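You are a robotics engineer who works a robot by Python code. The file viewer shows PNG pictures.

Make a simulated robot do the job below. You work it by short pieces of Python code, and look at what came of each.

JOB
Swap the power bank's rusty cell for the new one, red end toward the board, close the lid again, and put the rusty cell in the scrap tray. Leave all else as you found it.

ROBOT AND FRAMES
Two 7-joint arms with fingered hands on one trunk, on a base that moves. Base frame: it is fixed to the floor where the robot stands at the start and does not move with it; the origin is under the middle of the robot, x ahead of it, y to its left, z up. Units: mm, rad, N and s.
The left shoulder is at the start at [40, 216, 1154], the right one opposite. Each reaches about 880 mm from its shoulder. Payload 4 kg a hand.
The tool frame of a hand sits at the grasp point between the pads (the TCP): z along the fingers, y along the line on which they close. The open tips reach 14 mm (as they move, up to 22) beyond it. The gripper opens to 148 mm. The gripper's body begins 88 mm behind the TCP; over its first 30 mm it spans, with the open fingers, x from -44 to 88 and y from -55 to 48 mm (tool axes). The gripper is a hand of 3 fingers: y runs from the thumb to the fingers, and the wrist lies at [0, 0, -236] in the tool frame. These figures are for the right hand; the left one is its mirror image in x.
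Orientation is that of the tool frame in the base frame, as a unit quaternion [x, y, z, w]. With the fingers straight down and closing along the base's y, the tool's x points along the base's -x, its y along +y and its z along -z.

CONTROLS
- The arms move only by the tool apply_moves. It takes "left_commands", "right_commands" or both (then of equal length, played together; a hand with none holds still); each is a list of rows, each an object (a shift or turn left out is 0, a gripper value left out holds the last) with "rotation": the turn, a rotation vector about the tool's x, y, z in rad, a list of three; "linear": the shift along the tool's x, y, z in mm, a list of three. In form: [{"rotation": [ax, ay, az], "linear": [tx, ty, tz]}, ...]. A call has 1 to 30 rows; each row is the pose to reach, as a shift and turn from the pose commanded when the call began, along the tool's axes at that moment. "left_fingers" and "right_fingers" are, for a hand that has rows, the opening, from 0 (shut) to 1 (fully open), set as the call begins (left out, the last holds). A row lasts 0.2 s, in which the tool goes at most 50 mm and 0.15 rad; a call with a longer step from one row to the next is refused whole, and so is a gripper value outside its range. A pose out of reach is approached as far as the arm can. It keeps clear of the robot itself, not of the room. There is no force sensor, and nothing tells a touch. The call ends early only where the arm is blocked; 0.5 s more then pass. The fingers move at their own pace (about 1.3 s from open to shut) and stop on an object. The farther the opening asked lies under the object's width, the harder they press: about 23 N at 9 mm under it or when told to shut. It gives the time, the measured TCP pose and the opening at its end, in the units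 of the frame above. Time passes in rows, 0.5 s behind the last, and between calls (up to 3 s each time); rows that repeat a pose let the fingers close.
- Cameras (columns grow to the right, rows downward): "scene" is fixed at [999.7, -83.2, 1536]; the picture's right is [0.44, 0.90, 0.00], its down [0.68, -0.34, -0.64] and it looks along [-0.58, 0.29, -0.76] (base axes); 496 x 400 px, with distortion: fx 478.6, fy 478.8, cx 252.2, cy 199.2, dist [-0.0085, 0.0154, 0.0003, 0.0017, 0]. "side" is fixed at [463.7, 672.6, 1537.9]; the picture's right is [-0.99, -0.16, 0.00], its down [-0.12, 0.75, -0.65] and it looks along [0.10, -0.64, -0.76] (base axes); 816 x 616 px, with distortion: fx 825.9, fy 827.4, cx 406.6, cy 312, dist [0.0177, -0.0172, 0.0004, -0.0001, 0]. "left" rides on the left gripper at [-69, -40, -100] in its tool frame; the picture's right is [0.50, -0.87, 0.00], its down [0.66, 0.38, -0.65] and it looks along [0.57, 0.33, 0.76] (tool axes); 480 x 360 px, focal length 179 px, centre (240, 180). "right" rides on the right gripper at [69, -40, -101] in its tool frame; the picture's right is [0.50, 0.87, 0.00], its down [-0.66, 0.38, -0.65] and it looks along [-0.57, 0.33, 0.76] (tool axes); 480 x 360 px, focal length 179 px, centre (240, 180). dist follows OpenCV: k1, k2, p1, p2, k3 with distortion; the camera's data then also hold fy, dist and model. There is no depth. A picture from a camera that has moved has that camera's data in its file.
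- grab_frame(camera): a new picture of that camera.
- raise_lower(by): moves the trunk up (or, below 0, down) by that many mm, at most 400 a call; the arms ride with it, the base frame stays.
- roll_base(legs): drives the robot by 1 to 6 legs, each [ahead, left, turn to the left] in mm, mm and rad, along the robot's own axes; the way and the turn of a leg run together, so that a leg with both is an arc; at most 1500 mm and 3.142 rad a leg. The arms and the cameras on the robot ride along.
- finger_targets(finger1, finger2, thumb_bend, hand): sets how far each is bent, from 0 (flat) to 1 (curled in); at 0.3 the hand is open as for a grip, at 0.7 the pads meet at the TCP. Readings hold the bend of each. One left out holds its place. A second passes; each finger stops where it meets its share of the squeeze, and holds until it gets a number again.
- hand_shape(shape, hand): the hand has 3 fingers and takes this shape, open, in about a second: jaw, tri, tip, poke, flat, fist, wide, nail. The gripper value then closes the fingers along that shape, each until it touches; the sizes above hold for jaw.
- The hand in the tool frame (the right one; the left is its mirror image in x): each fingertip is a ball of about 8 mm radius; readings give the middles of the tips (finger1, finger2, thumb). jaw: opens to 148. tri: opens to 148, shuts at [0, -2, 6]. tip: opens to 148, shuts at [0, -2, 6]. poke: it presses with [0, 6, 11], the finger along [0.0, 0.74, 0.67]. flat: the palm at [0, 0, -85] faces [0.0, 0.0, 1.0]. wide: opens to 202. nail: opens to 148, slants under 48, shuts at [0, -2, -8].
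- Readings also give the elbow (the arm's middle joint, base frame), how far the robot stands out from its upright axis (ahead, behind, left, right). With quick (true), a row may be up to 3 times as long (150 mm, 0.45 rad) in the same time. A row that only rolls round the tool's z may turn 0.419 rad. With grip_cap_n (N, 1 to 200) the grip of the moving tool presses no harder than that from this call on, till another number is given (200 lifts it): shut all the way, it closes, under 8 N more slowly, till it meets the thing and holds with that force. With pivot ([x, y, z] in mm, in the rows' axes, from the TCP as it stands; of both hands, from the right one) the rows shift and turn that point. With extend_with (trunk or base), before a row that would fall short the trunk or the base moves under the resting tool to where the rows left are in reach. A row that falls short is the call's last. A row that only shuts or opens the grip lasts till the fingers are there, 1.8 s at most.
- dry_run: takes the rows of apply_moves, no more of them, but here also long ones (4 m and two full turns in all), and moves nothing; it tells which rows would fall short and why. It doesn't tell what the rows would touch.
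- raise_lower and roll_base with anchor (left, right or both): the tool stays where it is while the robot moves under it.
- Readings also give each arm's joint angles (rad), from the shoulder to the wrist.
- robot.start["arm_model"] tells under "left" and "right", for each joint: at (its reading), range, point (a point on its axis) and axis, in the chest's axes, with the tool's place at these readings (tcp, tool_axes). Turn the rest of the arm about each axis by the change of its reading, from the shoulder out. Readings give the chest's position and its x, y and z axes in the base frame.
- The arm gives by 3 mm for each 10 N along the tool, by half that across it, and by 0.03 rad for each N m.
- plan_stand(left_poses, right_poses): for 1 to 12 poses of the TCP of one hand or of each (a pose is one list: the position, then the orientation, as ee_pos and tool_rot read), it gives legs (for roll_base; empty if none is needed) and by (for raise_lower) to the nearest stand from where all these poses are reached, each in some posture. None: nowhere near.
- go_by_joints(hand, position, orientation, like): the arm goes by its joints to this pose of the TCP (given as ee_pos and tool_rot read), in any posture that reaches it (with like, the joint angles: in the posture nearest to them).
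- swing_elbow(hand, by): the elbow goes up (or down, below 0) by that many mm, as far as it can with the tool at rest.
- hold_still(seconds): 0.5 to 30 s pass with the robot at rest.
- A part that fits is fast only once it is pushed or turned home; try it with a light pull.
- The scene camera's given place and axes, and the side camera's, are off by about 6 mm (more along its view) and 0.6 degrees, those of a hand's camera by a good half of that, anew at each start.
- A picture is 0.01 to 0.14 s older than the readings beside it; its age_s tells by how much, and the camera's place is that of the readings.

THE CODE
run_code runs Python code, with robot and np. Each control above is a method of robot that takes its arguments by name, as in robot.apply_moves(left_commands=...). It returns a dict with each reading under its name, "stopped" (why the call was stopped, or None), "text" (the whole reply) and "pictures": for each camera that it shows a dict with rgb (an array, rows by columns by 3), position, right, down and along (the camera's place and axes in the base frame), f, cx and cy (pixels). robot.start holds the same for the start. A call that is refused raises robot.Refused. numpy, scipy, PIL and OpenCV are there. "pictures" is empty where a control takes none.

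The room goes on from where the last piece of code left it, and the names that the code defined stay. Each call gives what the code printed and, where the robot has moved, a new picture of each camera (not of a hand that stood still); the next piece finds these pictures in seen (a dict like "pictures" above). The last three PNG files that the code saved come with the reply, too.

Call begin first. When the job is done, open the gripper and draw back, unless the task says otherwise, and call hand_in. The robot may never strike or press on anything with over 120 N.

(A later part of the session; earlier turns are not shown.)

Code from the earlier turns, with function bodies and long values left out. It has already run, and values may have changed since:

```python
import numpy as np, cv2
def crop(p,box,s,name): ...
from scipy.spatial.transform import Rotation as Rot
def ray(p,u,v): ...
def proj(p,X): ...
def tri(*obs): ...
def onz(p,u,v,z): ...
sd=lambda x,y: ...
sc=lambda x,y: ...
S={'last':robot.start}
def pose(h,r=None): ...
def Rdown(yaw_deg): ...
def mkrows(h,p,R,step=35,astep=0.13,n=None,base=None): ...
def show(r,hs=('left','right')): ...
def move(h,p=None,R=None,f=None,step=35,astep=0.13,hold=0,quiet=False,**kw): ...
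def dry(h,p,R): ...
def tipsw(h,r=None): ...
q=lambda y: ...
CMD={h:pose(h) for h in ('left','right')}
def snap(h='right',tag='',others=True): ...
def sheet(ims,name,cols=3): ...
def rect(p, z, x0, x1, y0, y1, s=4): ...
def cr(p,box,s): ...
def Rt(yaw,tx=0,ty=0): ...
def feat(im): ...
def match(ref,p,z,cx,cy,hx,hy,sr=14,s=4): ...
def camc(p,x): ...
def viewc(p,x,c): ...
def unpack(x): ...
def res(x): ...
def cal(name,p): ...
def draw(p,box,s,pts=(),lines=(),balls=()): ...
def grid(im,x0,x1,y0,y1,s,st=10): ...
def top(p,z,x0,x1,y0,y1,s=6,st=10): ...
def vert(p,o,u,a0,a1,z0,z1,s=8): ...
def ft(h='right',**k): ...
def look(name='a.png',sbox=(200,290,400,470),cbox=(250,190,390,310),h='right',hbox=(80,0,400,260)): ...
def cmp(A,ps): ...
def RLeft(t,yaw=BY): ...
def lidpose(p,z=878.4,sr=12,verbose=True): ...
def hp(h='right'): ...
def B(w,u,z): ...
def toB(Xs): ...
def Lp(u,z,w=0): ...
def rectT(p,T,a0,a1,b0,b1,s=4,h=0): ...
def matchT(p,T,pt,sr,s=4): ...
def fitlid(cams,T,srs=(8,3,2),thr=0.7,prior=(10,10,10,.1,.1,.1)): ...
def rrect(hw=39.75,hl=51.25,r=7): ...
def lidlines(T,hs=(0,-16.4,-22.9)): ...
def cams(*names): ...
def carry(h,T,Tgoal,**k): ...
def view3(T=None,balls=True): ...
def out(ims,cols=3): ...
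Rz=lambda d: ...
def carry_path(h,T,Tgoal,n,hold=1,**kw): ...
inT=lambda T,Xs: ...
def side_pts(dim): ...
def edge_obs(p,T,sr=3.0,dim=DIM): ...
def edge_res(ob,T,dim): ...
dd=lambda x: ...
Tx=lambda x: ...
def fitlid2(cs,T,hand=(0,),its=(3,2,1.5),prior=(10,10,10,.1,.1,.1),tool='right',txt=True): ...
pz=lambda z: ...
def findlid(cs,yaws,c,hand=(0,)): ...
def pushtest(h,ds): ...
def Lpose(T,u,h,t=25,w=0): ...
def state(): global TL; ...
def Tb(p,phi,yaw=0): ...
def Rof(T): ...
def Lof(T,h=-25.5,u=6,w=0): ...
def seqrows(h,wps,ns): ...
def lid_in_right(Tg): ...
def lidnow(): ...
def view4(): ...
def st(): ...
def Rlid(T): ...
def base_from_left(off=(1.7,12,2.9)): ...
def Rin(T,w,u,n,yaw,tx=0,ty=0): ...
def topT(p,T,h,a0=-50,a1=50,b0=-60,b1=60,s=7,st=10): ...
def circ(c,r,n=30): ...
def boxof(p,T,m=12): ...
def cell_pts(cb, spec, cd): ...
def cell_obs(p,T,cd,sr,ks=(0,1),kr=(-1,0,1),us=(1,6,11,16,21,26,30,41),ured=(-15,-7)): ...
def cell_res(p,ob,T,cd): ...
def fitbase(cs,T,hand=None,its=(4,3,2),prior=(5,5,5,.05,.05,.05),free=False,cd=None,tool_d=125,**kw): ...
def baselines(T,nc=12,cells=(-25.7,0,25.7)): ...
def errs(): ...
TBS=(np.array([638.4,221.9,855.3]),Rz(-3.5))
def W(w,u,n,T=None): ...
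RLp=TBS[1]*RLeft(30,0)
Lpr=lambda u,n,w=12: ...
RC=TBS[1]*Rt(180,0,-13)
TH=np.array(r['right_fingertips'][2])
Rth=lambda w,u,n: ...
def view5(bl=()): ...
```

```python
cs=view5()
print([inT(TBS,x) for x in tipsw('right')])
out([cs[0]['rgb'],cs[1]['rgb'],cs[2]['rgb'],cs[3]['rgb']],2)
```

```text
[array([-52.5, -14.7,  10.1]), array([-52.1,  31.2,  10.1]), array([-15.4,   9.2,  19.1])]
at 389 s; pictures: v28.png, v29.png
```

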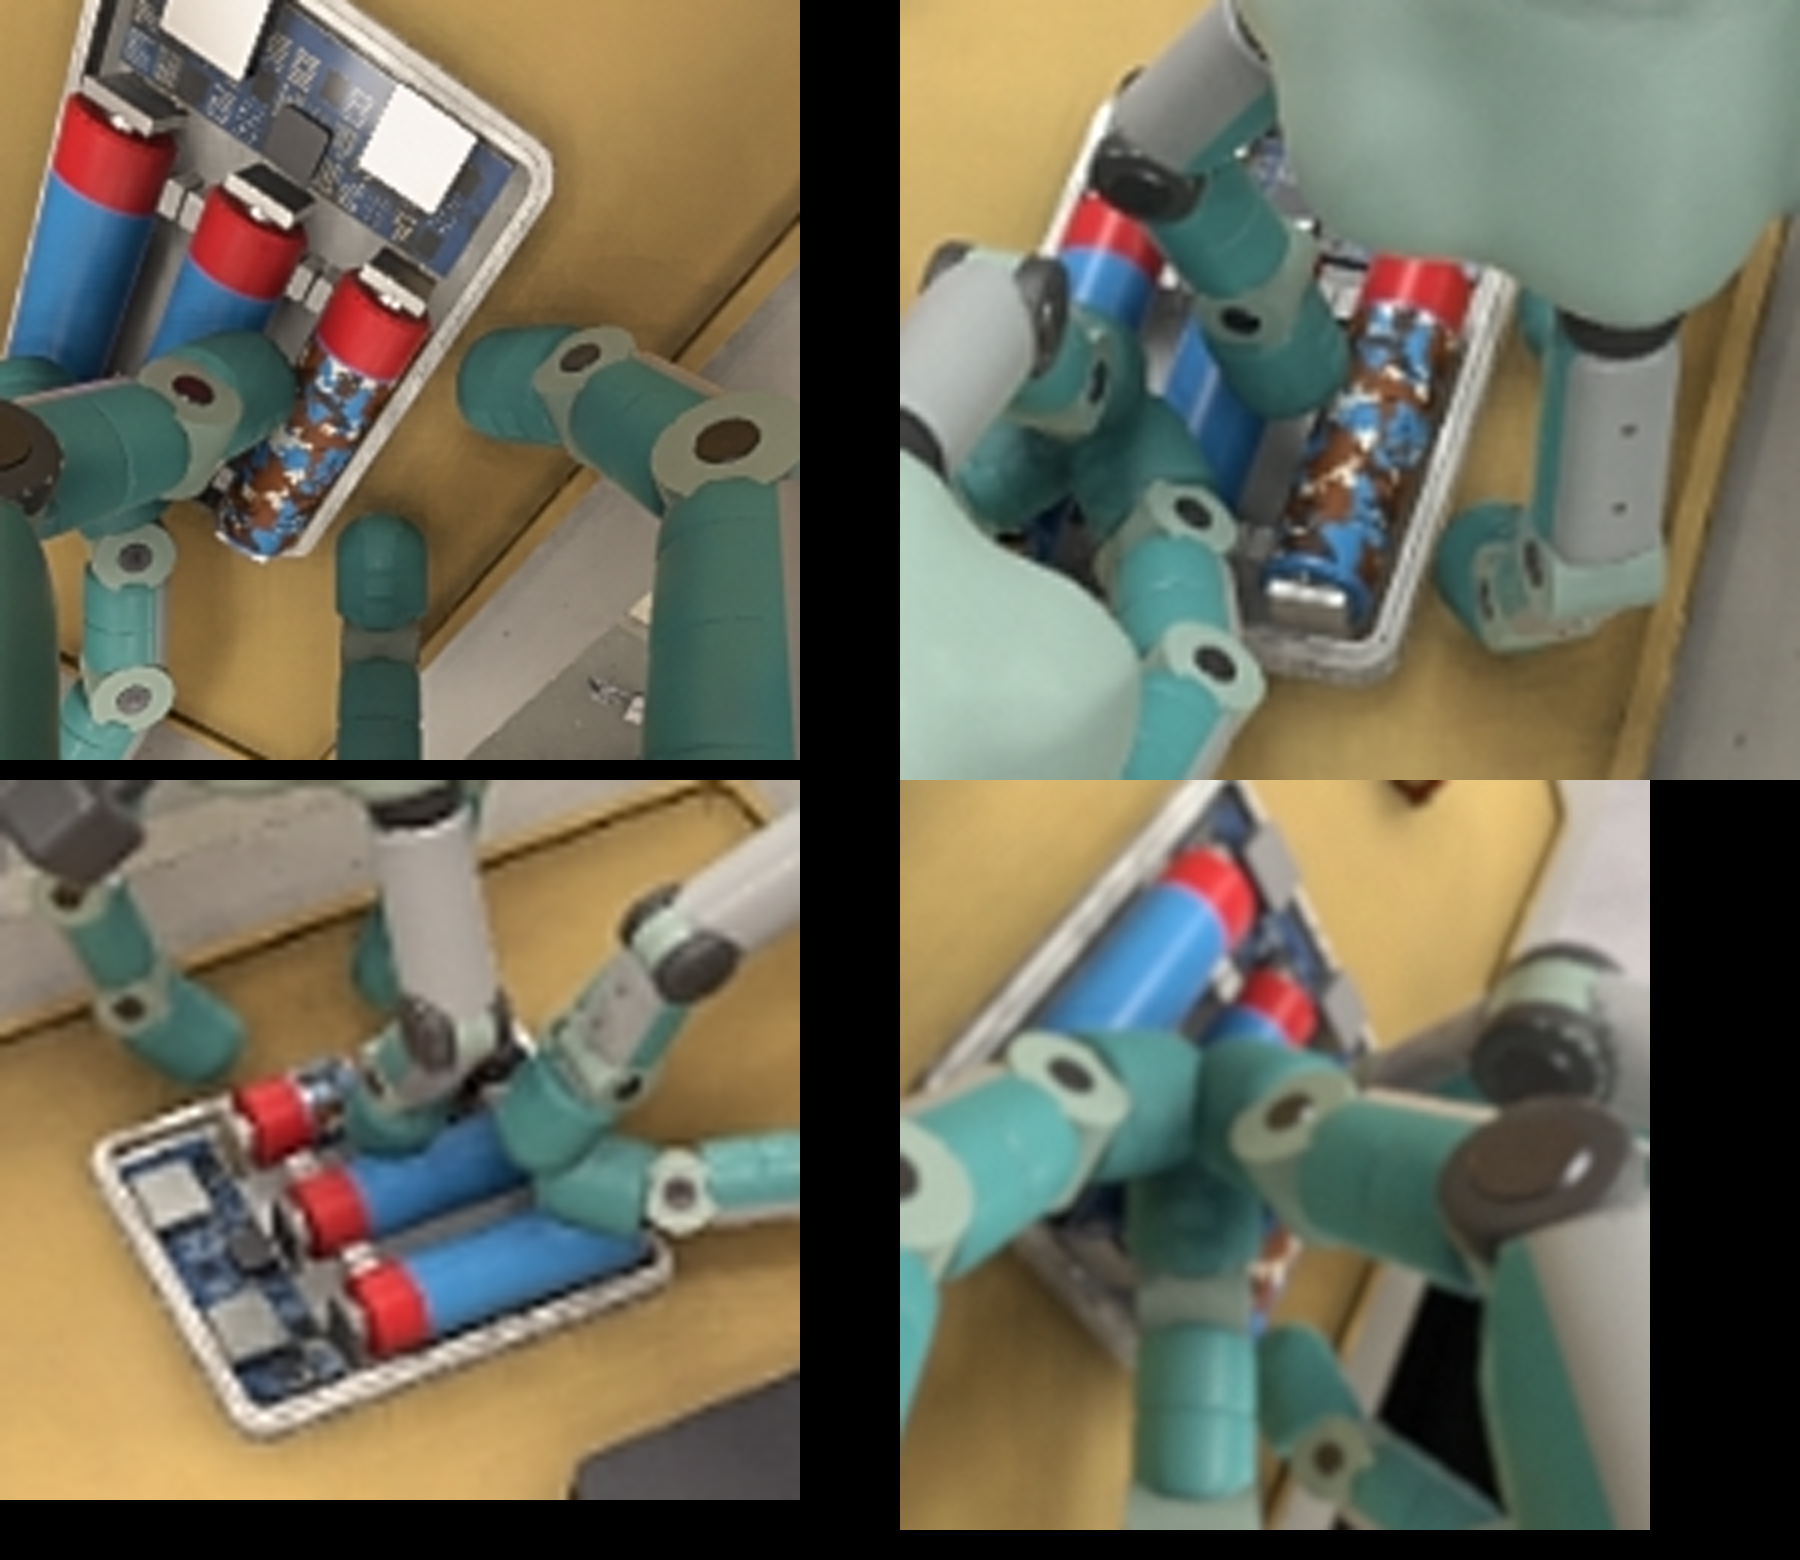

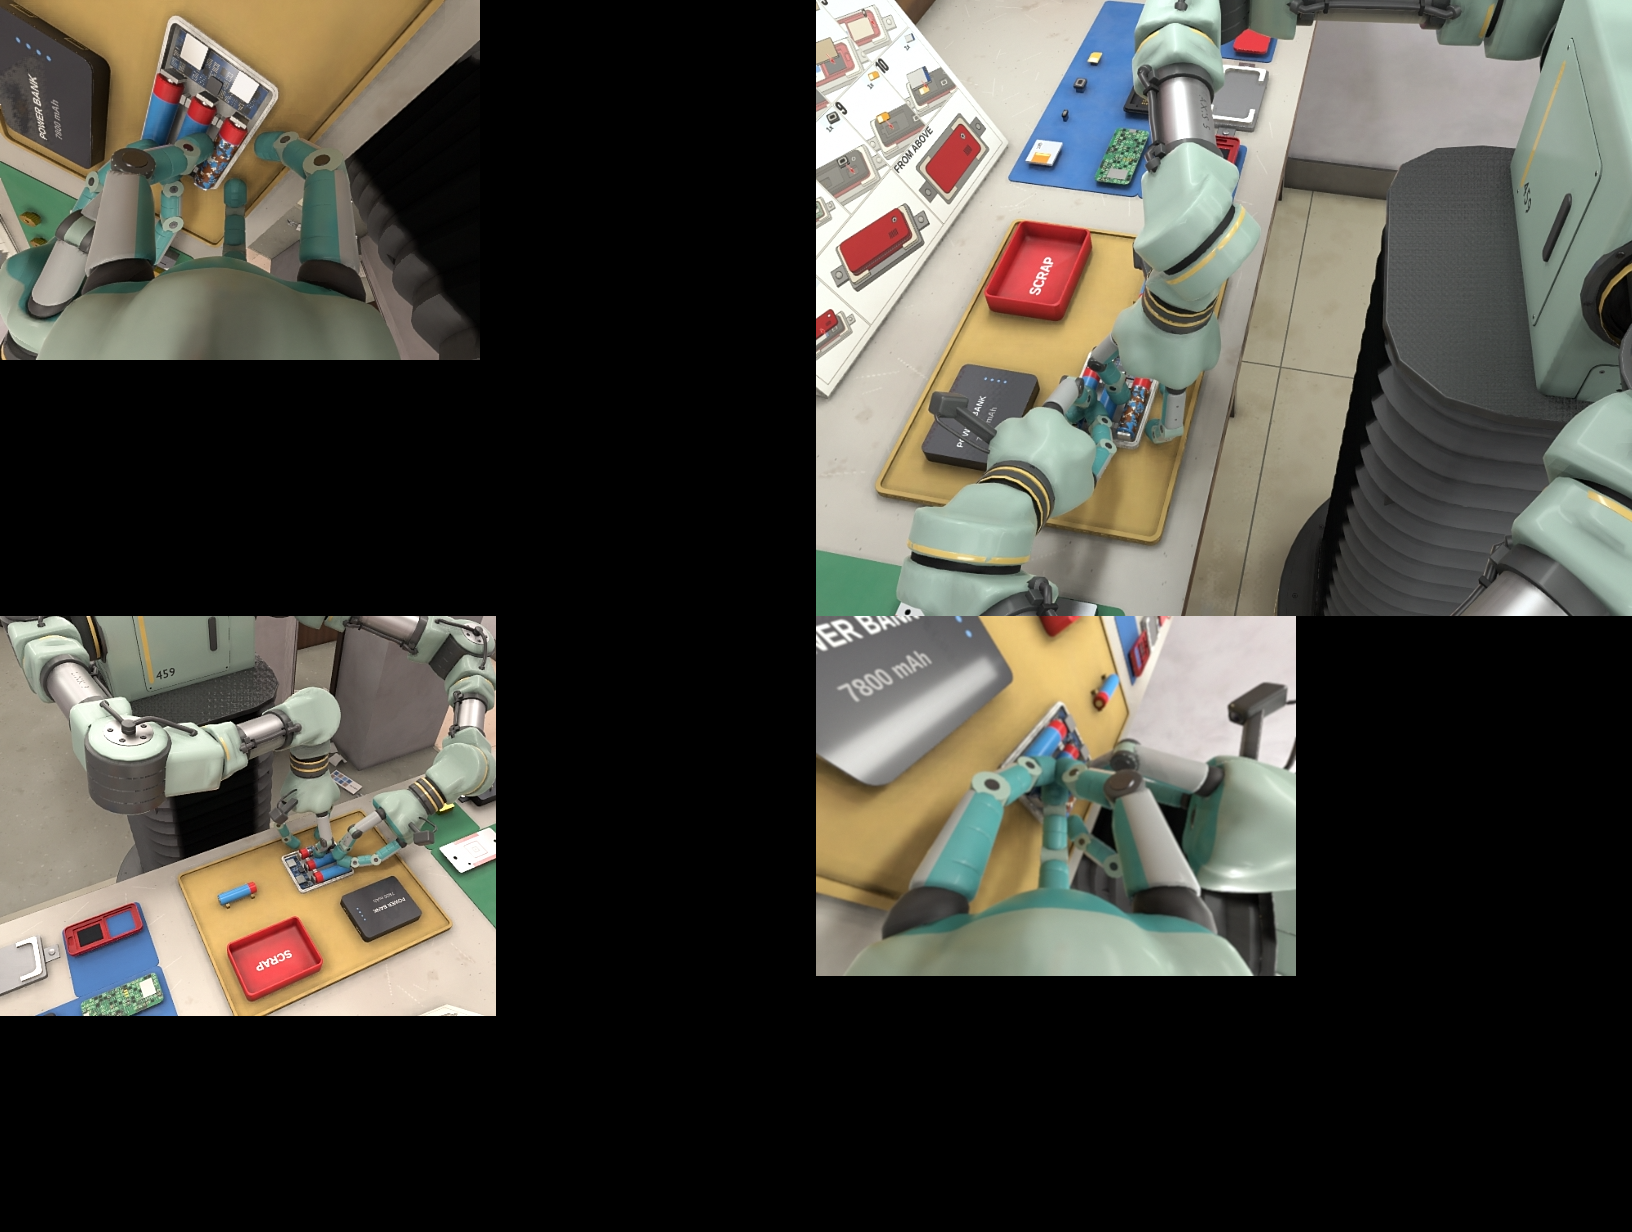

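```python
r=move('right',Rth(-12.6,9.5,17.7),RC,hold=1)
print([inT(TBS,x) for x in tipsw('right')])
r=move('right',f=0,hold=6,grip_cap_n=12)
print([inT(TBS,x) for x in tipsw('right')]); print(r['text'])
cs=view5()
```

```text
right p [597.4 233.2 874.5] err [-1.295  0.055  1.023] rerr [ 0.    -0.001 -0.004] w 35.6 bend [0.6, 0.6, 0.61]
[array([-52.9, -14.5,  10.4]), array([-52.4,  31.4,  10.3]), array([-15.7,   9.3,  19.4])]
right p [597.6 232.3 875.2] err [-1.095 -0.845  1.723] rerr [ 0.     0.004 -0.002] w 16.3 bend [0.69, 0.7, 0.6]
[array([-46.3,   0.8,  12.6]), array([-45.4,  12.5,  12.4]), array([-13.7,   8.5,  20.6])]
time_s: 396.0
left_ee_pos: [654.7, 260.0, 887.2]
left_tool_rot: [0.025, 0.866, -0.499, -0.014]
left_grip_width: 0.0
left_shape: tri
left_bend: [0.71, 0.71, 0.7]
left_fingertips: [[-5.1, 1.8, 5.9], [4.3, 1.3, 5.7], [0.0, -6.9, 6.3]]
left_joint angles: [1.162, 0.904, -1.422, 1.679, -1.112, 1.03, -1.587]
left_elbow: [444.4, 633.2, 1057.4]
right_ee_pos: [597.6, 232.3, 875.2]
right_tool_rot: [-0.68, 0.724, -0.081, 0.076]
right_grip_width: 16.3
right_shape: jaw
right_bend: [0.69, 0.7, 0.6]
right_fingertips: [[7.1, 6.4, 6.0], [-4.6, 5.6, 6.4], [-0.7, -27.1, 5.4]]
right_joint angles: [1.616, -0.007, -1.763, 1.826, -2.327, 1.74, 1.393]
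right_elbow: [583.3, -32.9, 1162.5]
right joints allow a turn about the tool's z of: [1.92, -4.712]
trunk travel left (down, up): [-325.0, 181.0]
robot x, y, heading: [178.2, 151.8, 0.001]
stands out: [577.0, 276.0, 559.0, 276.0]
chest position: [181.4, 149.5, 1150.7]
chest axes: [[1.0, 0.0004, -0.0034], [-0.0004, 1.0, -0.0016], [0.0034, 0.0016, 1.0]]
at 396 s; pictures: scene, right, side, v30.png
```

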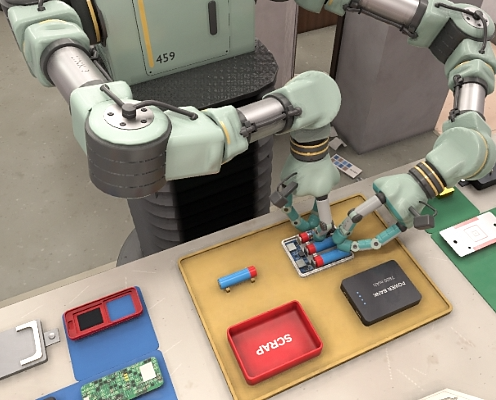

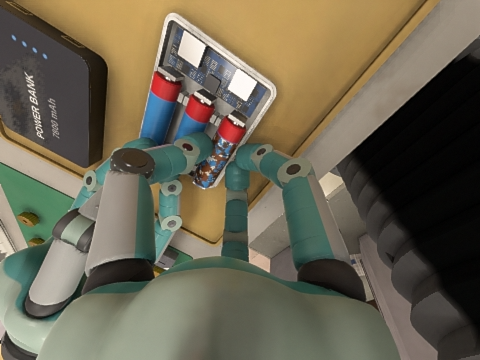

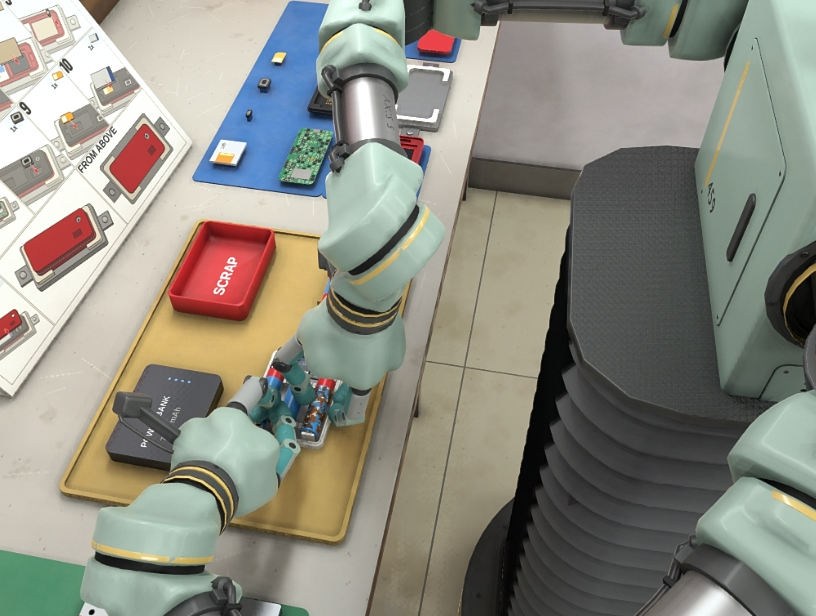

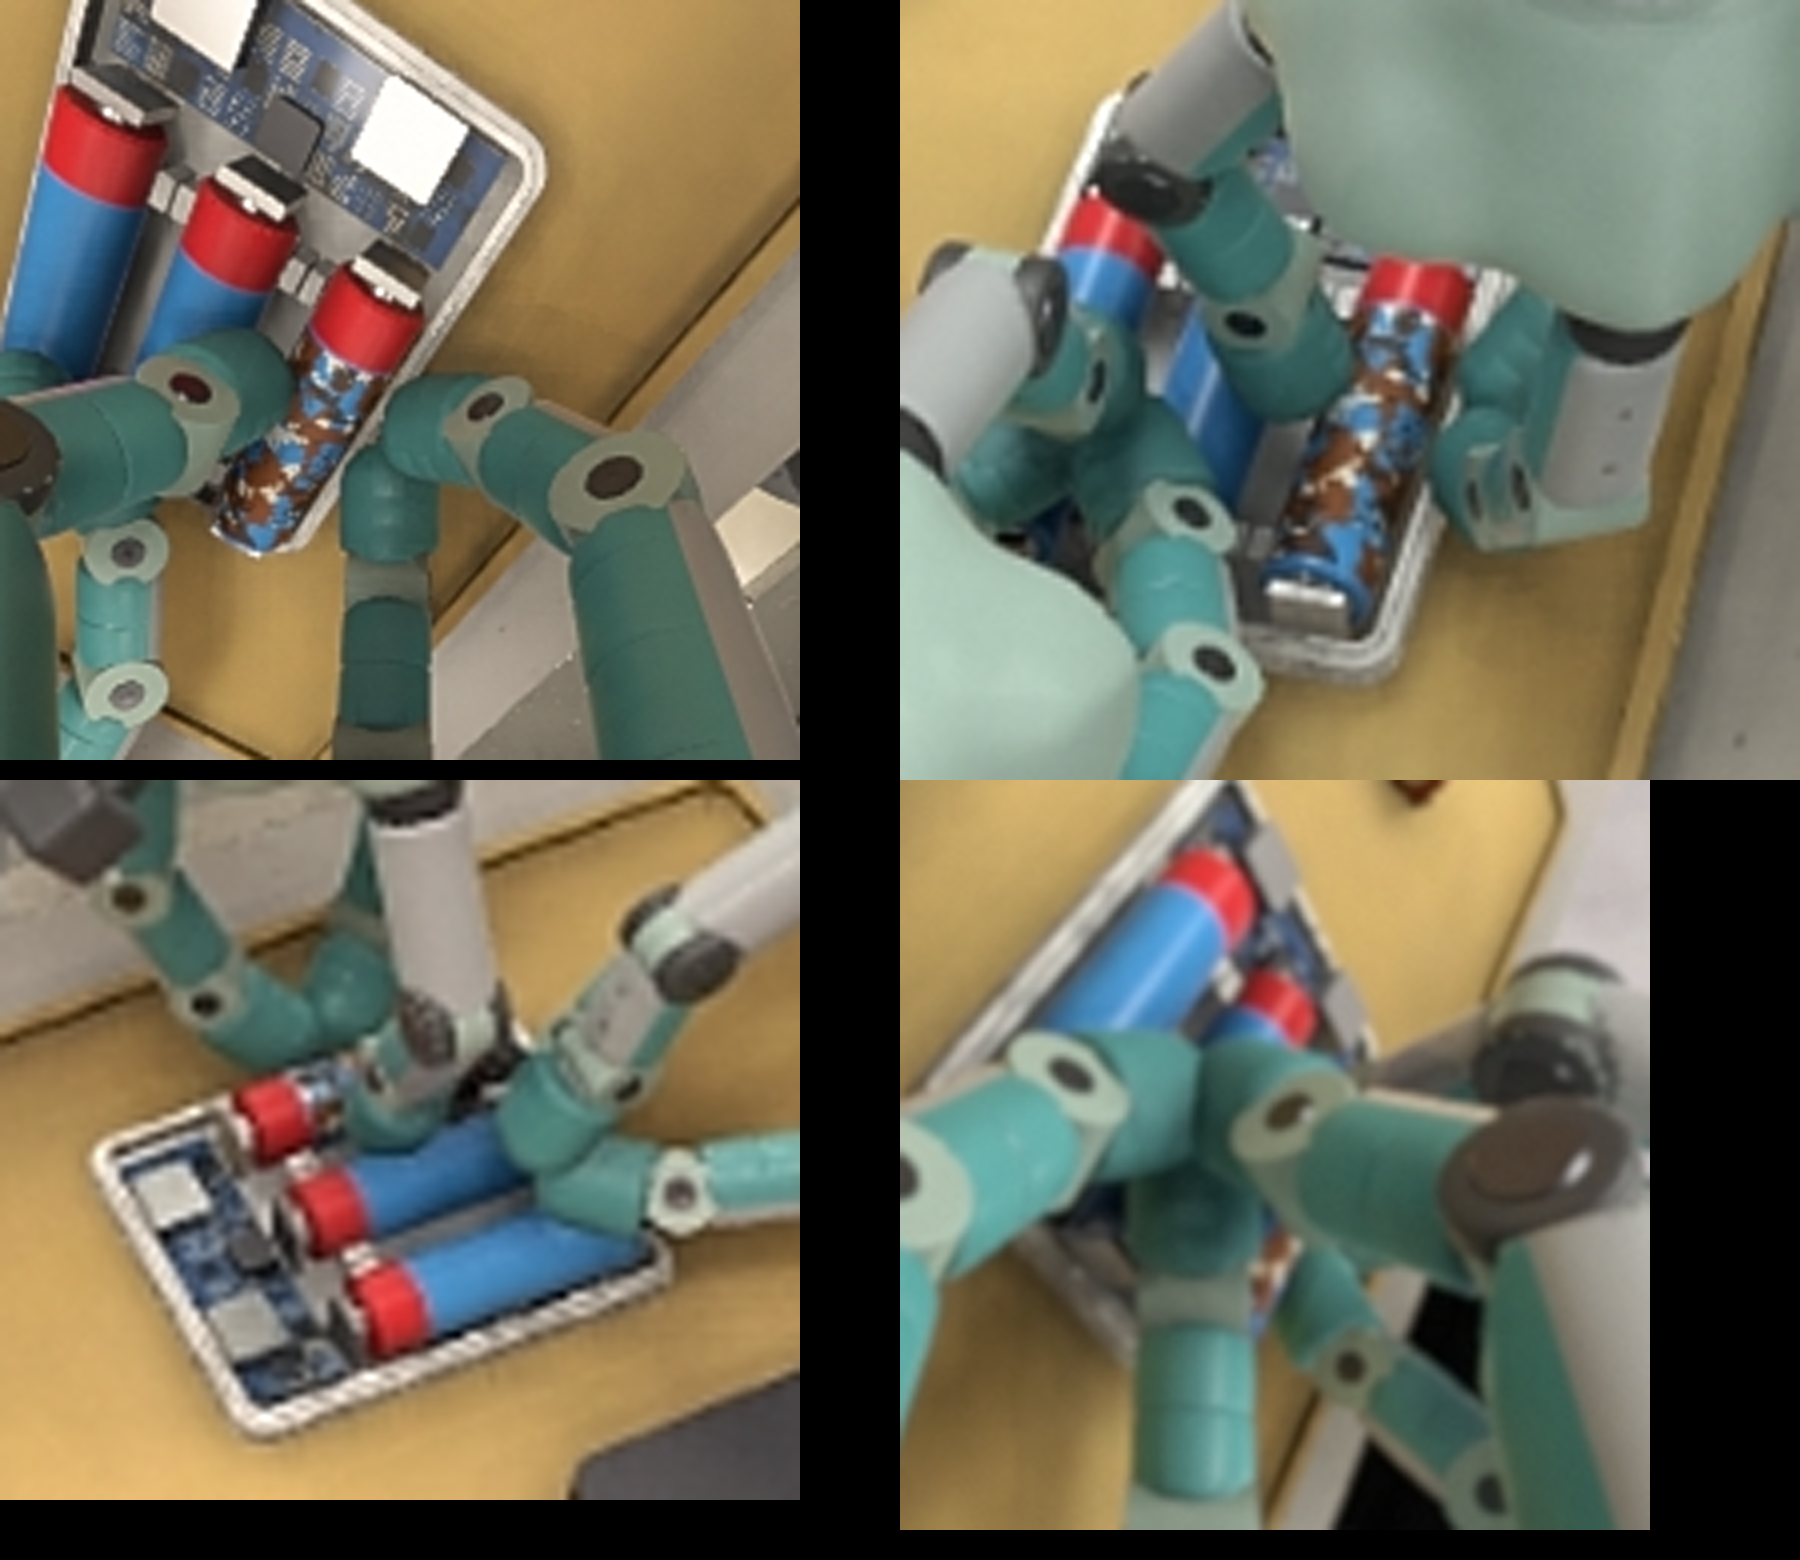

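```python
print(TH)
def tT(h='right',T=None): return np.array([inT(T or TBS,x) for x in tipsw(h)]).round(1).tolist()
def RCt(t,yaw=180): 
    # tilt about base u axis
    return TBS[1]*Rot.from_euler('y',t,degrees=True)*Rdown(yaw)
print((RCt(-13).inv()*RC).magnitude(),(RCt(13).inv()*RC).magnitude())
```

```text
[ -0.7 -26.9   6.7]
1.9702671250760697e-17 0.45378560551852565
at 396 s; pictures: none, as the robot has not moved
```

```python
R9=RCt(-9)
pth=W(-12.6,10.5,18.0)
p0=pth-R9.apply(TH)
r=move('right',p0,R9,hold=1); print(tT())
ew=TBS[1].apply([1,0,0])
for d in (2.5,5,7.5):
    r=move('right',p0+R9.apply([0,-d,0]),R9,hold=2); print(d,tT())
cs=view5()
```

```text
right p [598.2 232.9 876.9] err [-0.656 -1.237  1.191] rerr [-0.006 -0.001 -0.006] w 16.5 bend [0.7, 0.7, 0.6]
[[-43.3, 1.5, 15.0], [-45.3, 13.1, 14.4], [-14.2, 9.1, 20.2]]
right p [598.  233.5 876.7] err [-3.321 -0.486  0.599] rerr [-0.005  0.003 -0.002] w 16.1 bend [0.71, 0.7, 0.61]
2.5 [[-42.3, 2.9, 16.6], [-46.9, 14.3, 12.9], [-15.4, 9.9, 19.6]]
right p [601.5 233.1 877.2] err [-2.286 -0.735  0.708] rerr [-0.006  0.007 -0.   ] w 15.5 bend [0.7, 0.69, 0.61]
5 [[-40.3, 2.1, 16.3], [-45.2, 14.2, 13.7], [-13.9, 8.4, 20.4]]
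right p [602.9 232.1 877.6] err [-3.35  -1.585  0.717] rerr [-0.006  0.01  -0.   ] w 15.4 bend [0.7, 0.7, 0.61]
7.5 [[-39.2, 0.9, 16.7], [-41.8, 13.3, 13.6], [-13.1, 7.5, 20.8]]
at 401 s; pictures: scene, right, side, v31.png
```

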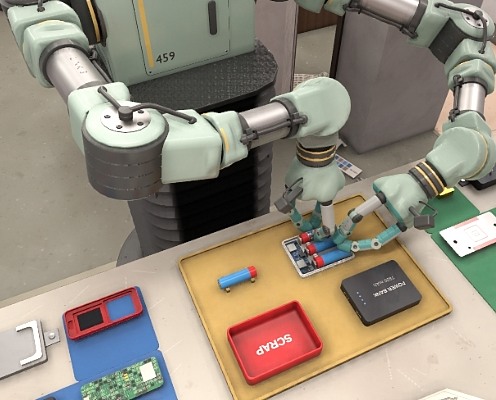

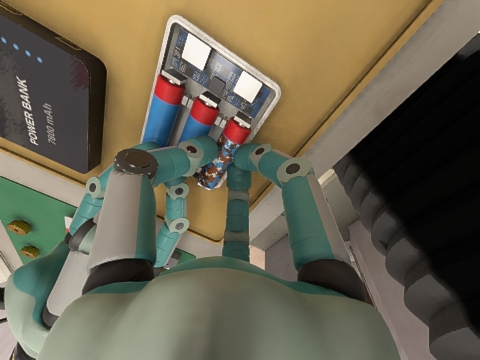

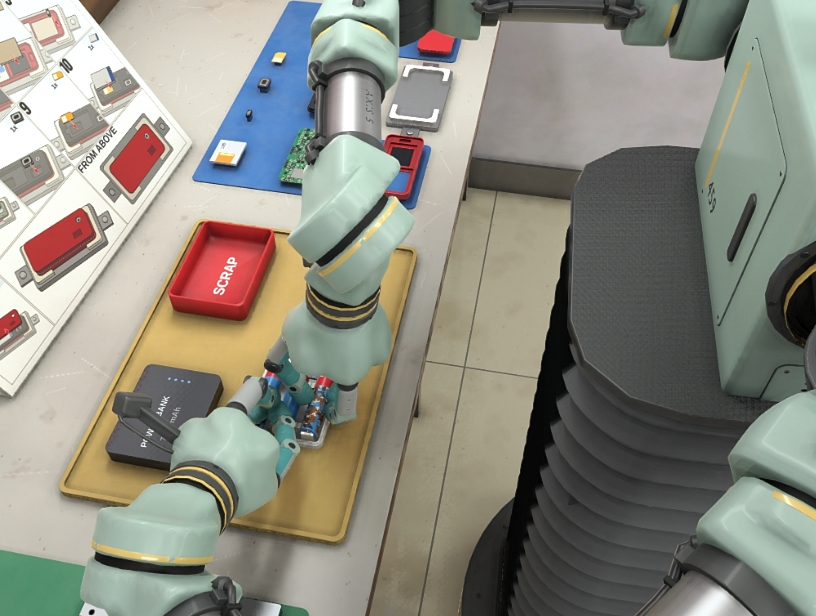

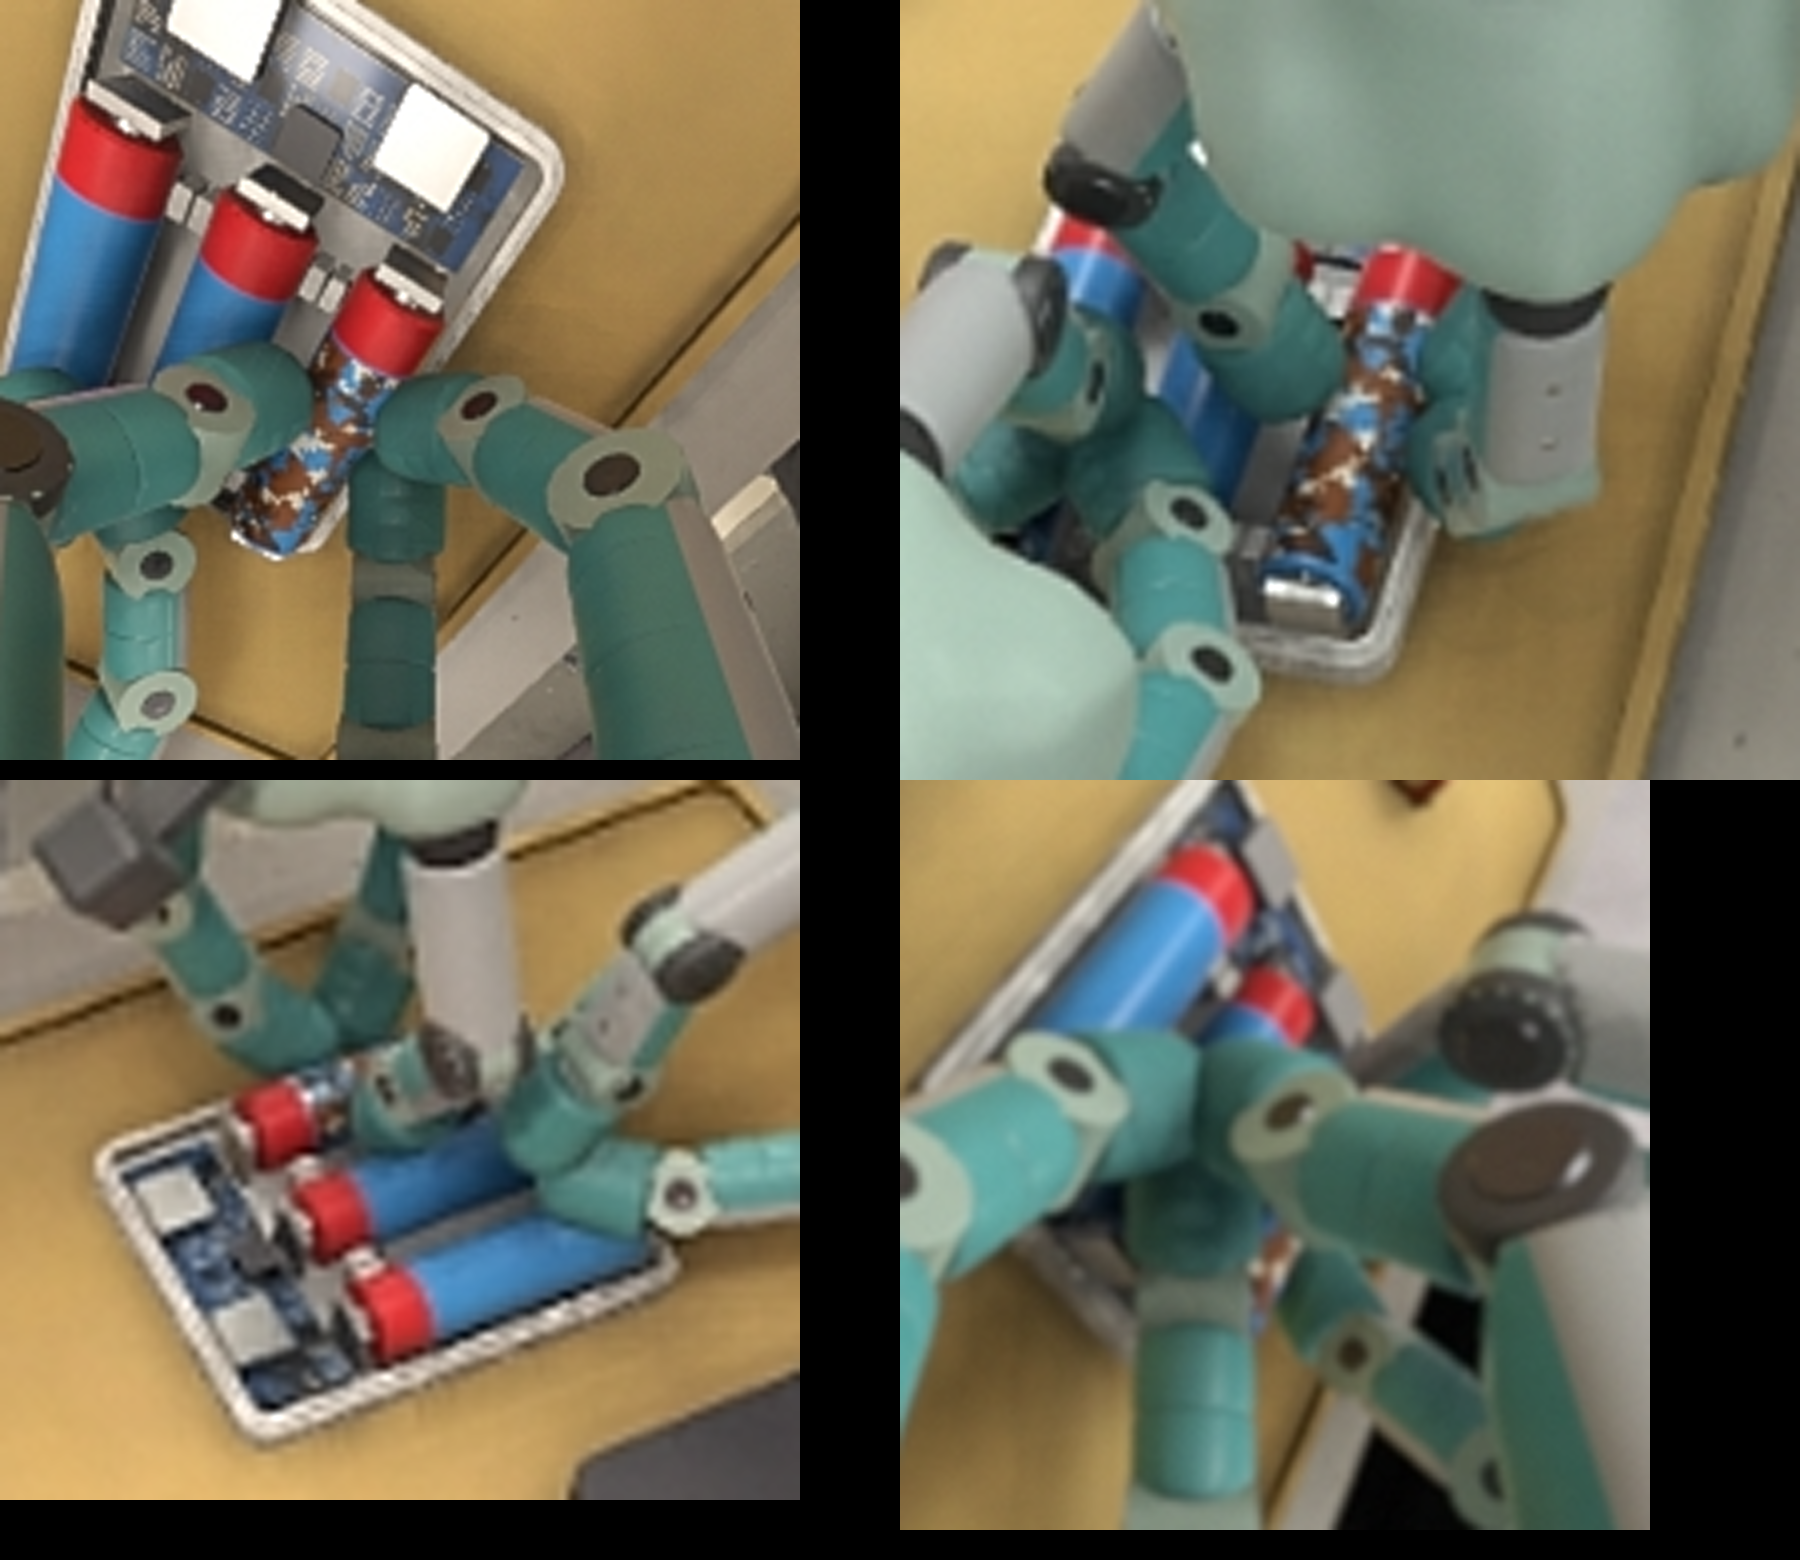

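```python
p1=p0+R9.apply([0,-6.5,0])
for d in (1.5,3,5):
    r=move('right',p1+[0,0,d],R9,hold=1); print(d,tT())
cs=view5()
```

```text
right p [603.2 231.8 877.7] err [-2.064 -1.945 -0.526] rerr [-0.006  0.007 -0.002] w 14.8 bend [0.7, 0.7, 0.61]
1.5 [[-38.8, 0.6, 16.8], [-41.5, 13.0, 13.7], [-12.8, 7.2, 20.9]]
right p [602.8 232.3 877.7] err [-2.464 -1.445 -2.026] rerr [-0.006  0.007 -0.002] w 13.7 bend [0.7, 0.7, 0.62]
3 [[-39.9, 0.8, 15.8], [-42.5, 12.0, 14.0], [-15.5, 8.6, 20.3]]
right p [603.5 231.4 880.5] err [-1.764 -2.345 -1.226] rerr [-0.006  0.007 -0.002] w 13.0 bend [0.7, 0.71, 0.62]
5 [[-39.2, -0.1, 18.6], [-38.5, 11.1, 17.5], [-14.8, 7.7, 23.1]]
at 403 s; pictures: scene, side, v32.png
```

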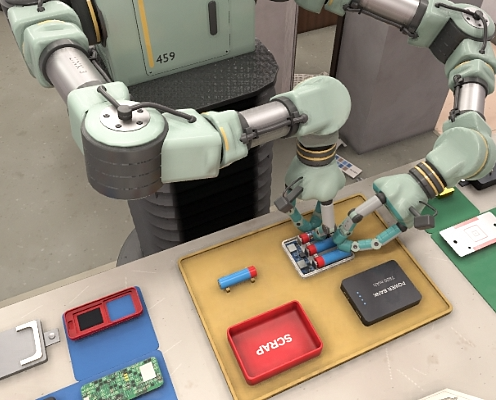

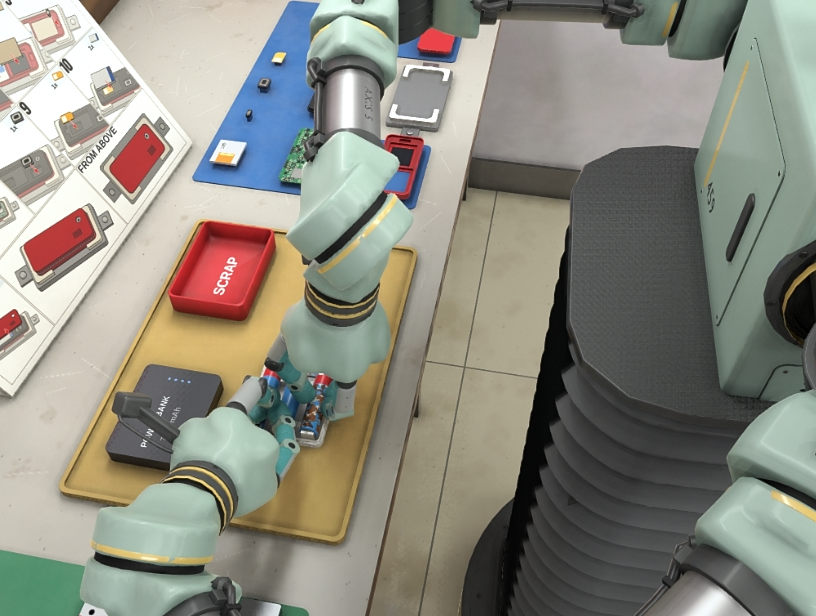

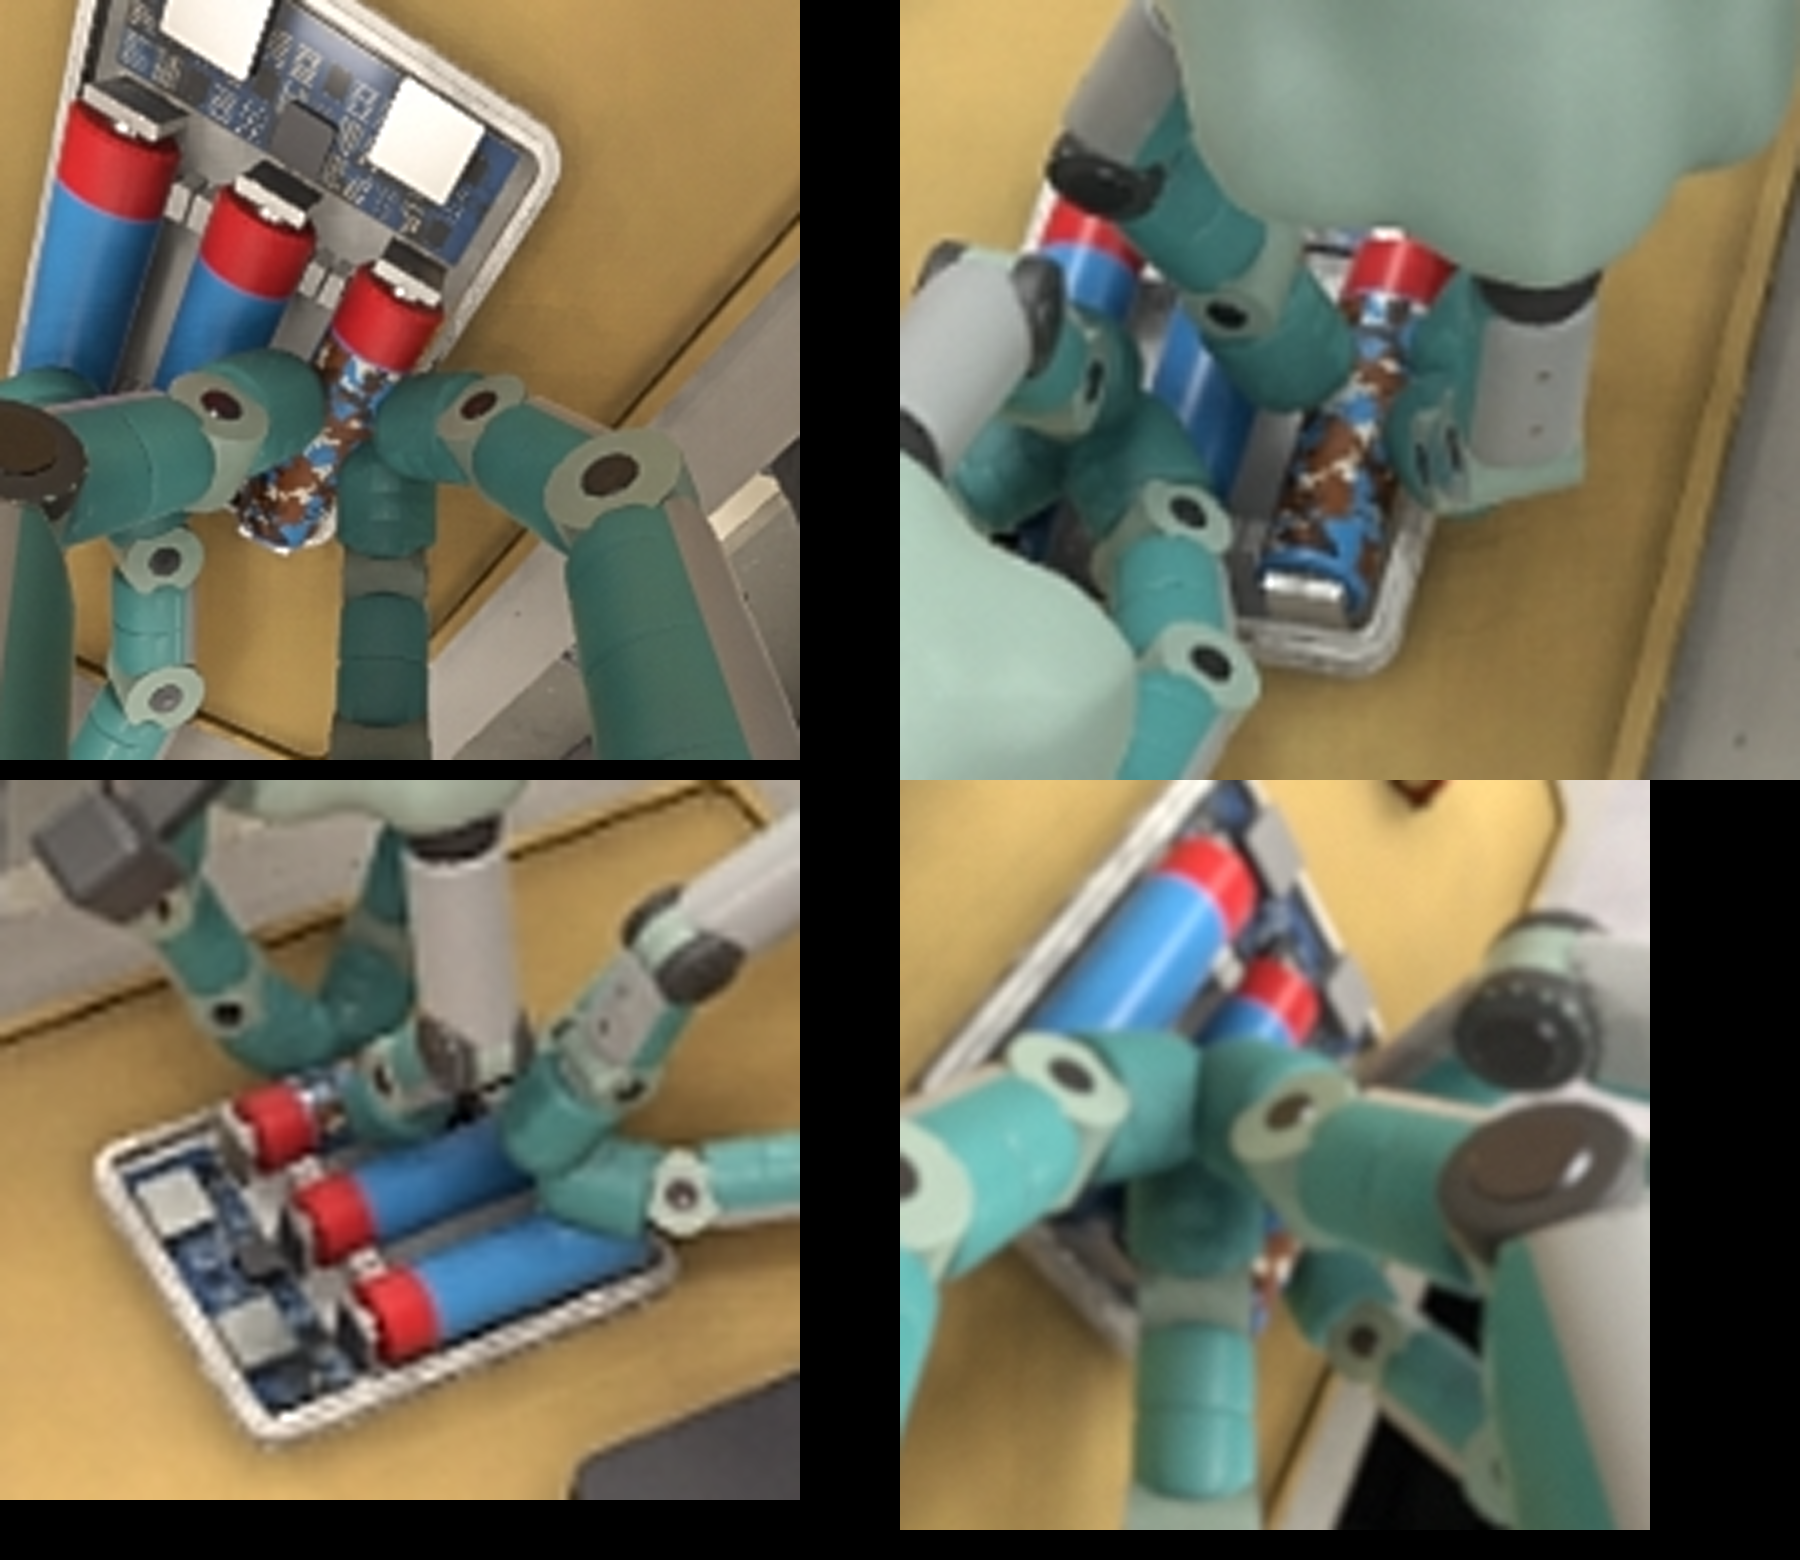

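```python
print(S['last']['right_fingertips'])
r=move('right',p1+[0,0,1],R9,hold=1); print(tT())
p2=p0+R9.apply([0,-3.5,0])+[0,0,1.5]
r=move('right',p2,R9,f=0.235,hold=3); print(tT(), r['right_fingertips'])
for n in (21.5,19.5):
    r=move('left',Lpr(35,n),RLp,hold=1); print(tT('left'))
cs=view5()
```

```text
[[7.4, 4.7, 6.0], [-3.8, 4.2, 7.1], [-0.4, -20.1, 5.2]]
right p [604.3 231.  880.1] err [-0.964 -2.745  2.374] rerr [-0.006  0.004 -0.002] w 12.7 bend [0.7, 0.71, 0.62]
[[-38.3, -0.4, 18.2], [-37.7, 10.8, 17.1], [-15.0, 7.0, 23.8]]
right p [600.7 232.9 878. ] err [-1.607 -1.026  0.243] rerr [-0.005  0.003 -0.   ] w 40.8 bend [0.61, 0.61, 0.57]
[[-50.9, -13.4, 14.6], [-49.8, 30.1, 14.6], [-8.3, 9.2, 22.2]] [[22.0, 13.7, 6.2], [-21.5, 12.6, 6.1], [-0.5, -29.6, 5.1]]
left p [655.4 260.5 886.5] err [2.379 1.025 3.985] rerr [ 0.002 -0.004  0.003] w 0.0 bend [0.71, 0.71, 0.7]
[[19.7, 35.4, 26.7], [9.5, 34.8, 26.9], [15.0, 30.8, 34.3]]
left p [656.6 259.5 886.6] err [3.579 0.025 6.085] rerr [ 0.002 -0.006  0.002] w 0.0 bend [0.71, 0.71, 0.7]
[[20.3, 33.5, 28.6], [10.8, 33.9, 27.0], [16.0, 28.8, 34.9]]
at 407 s; pictures: scene, right, side, v33.png
```

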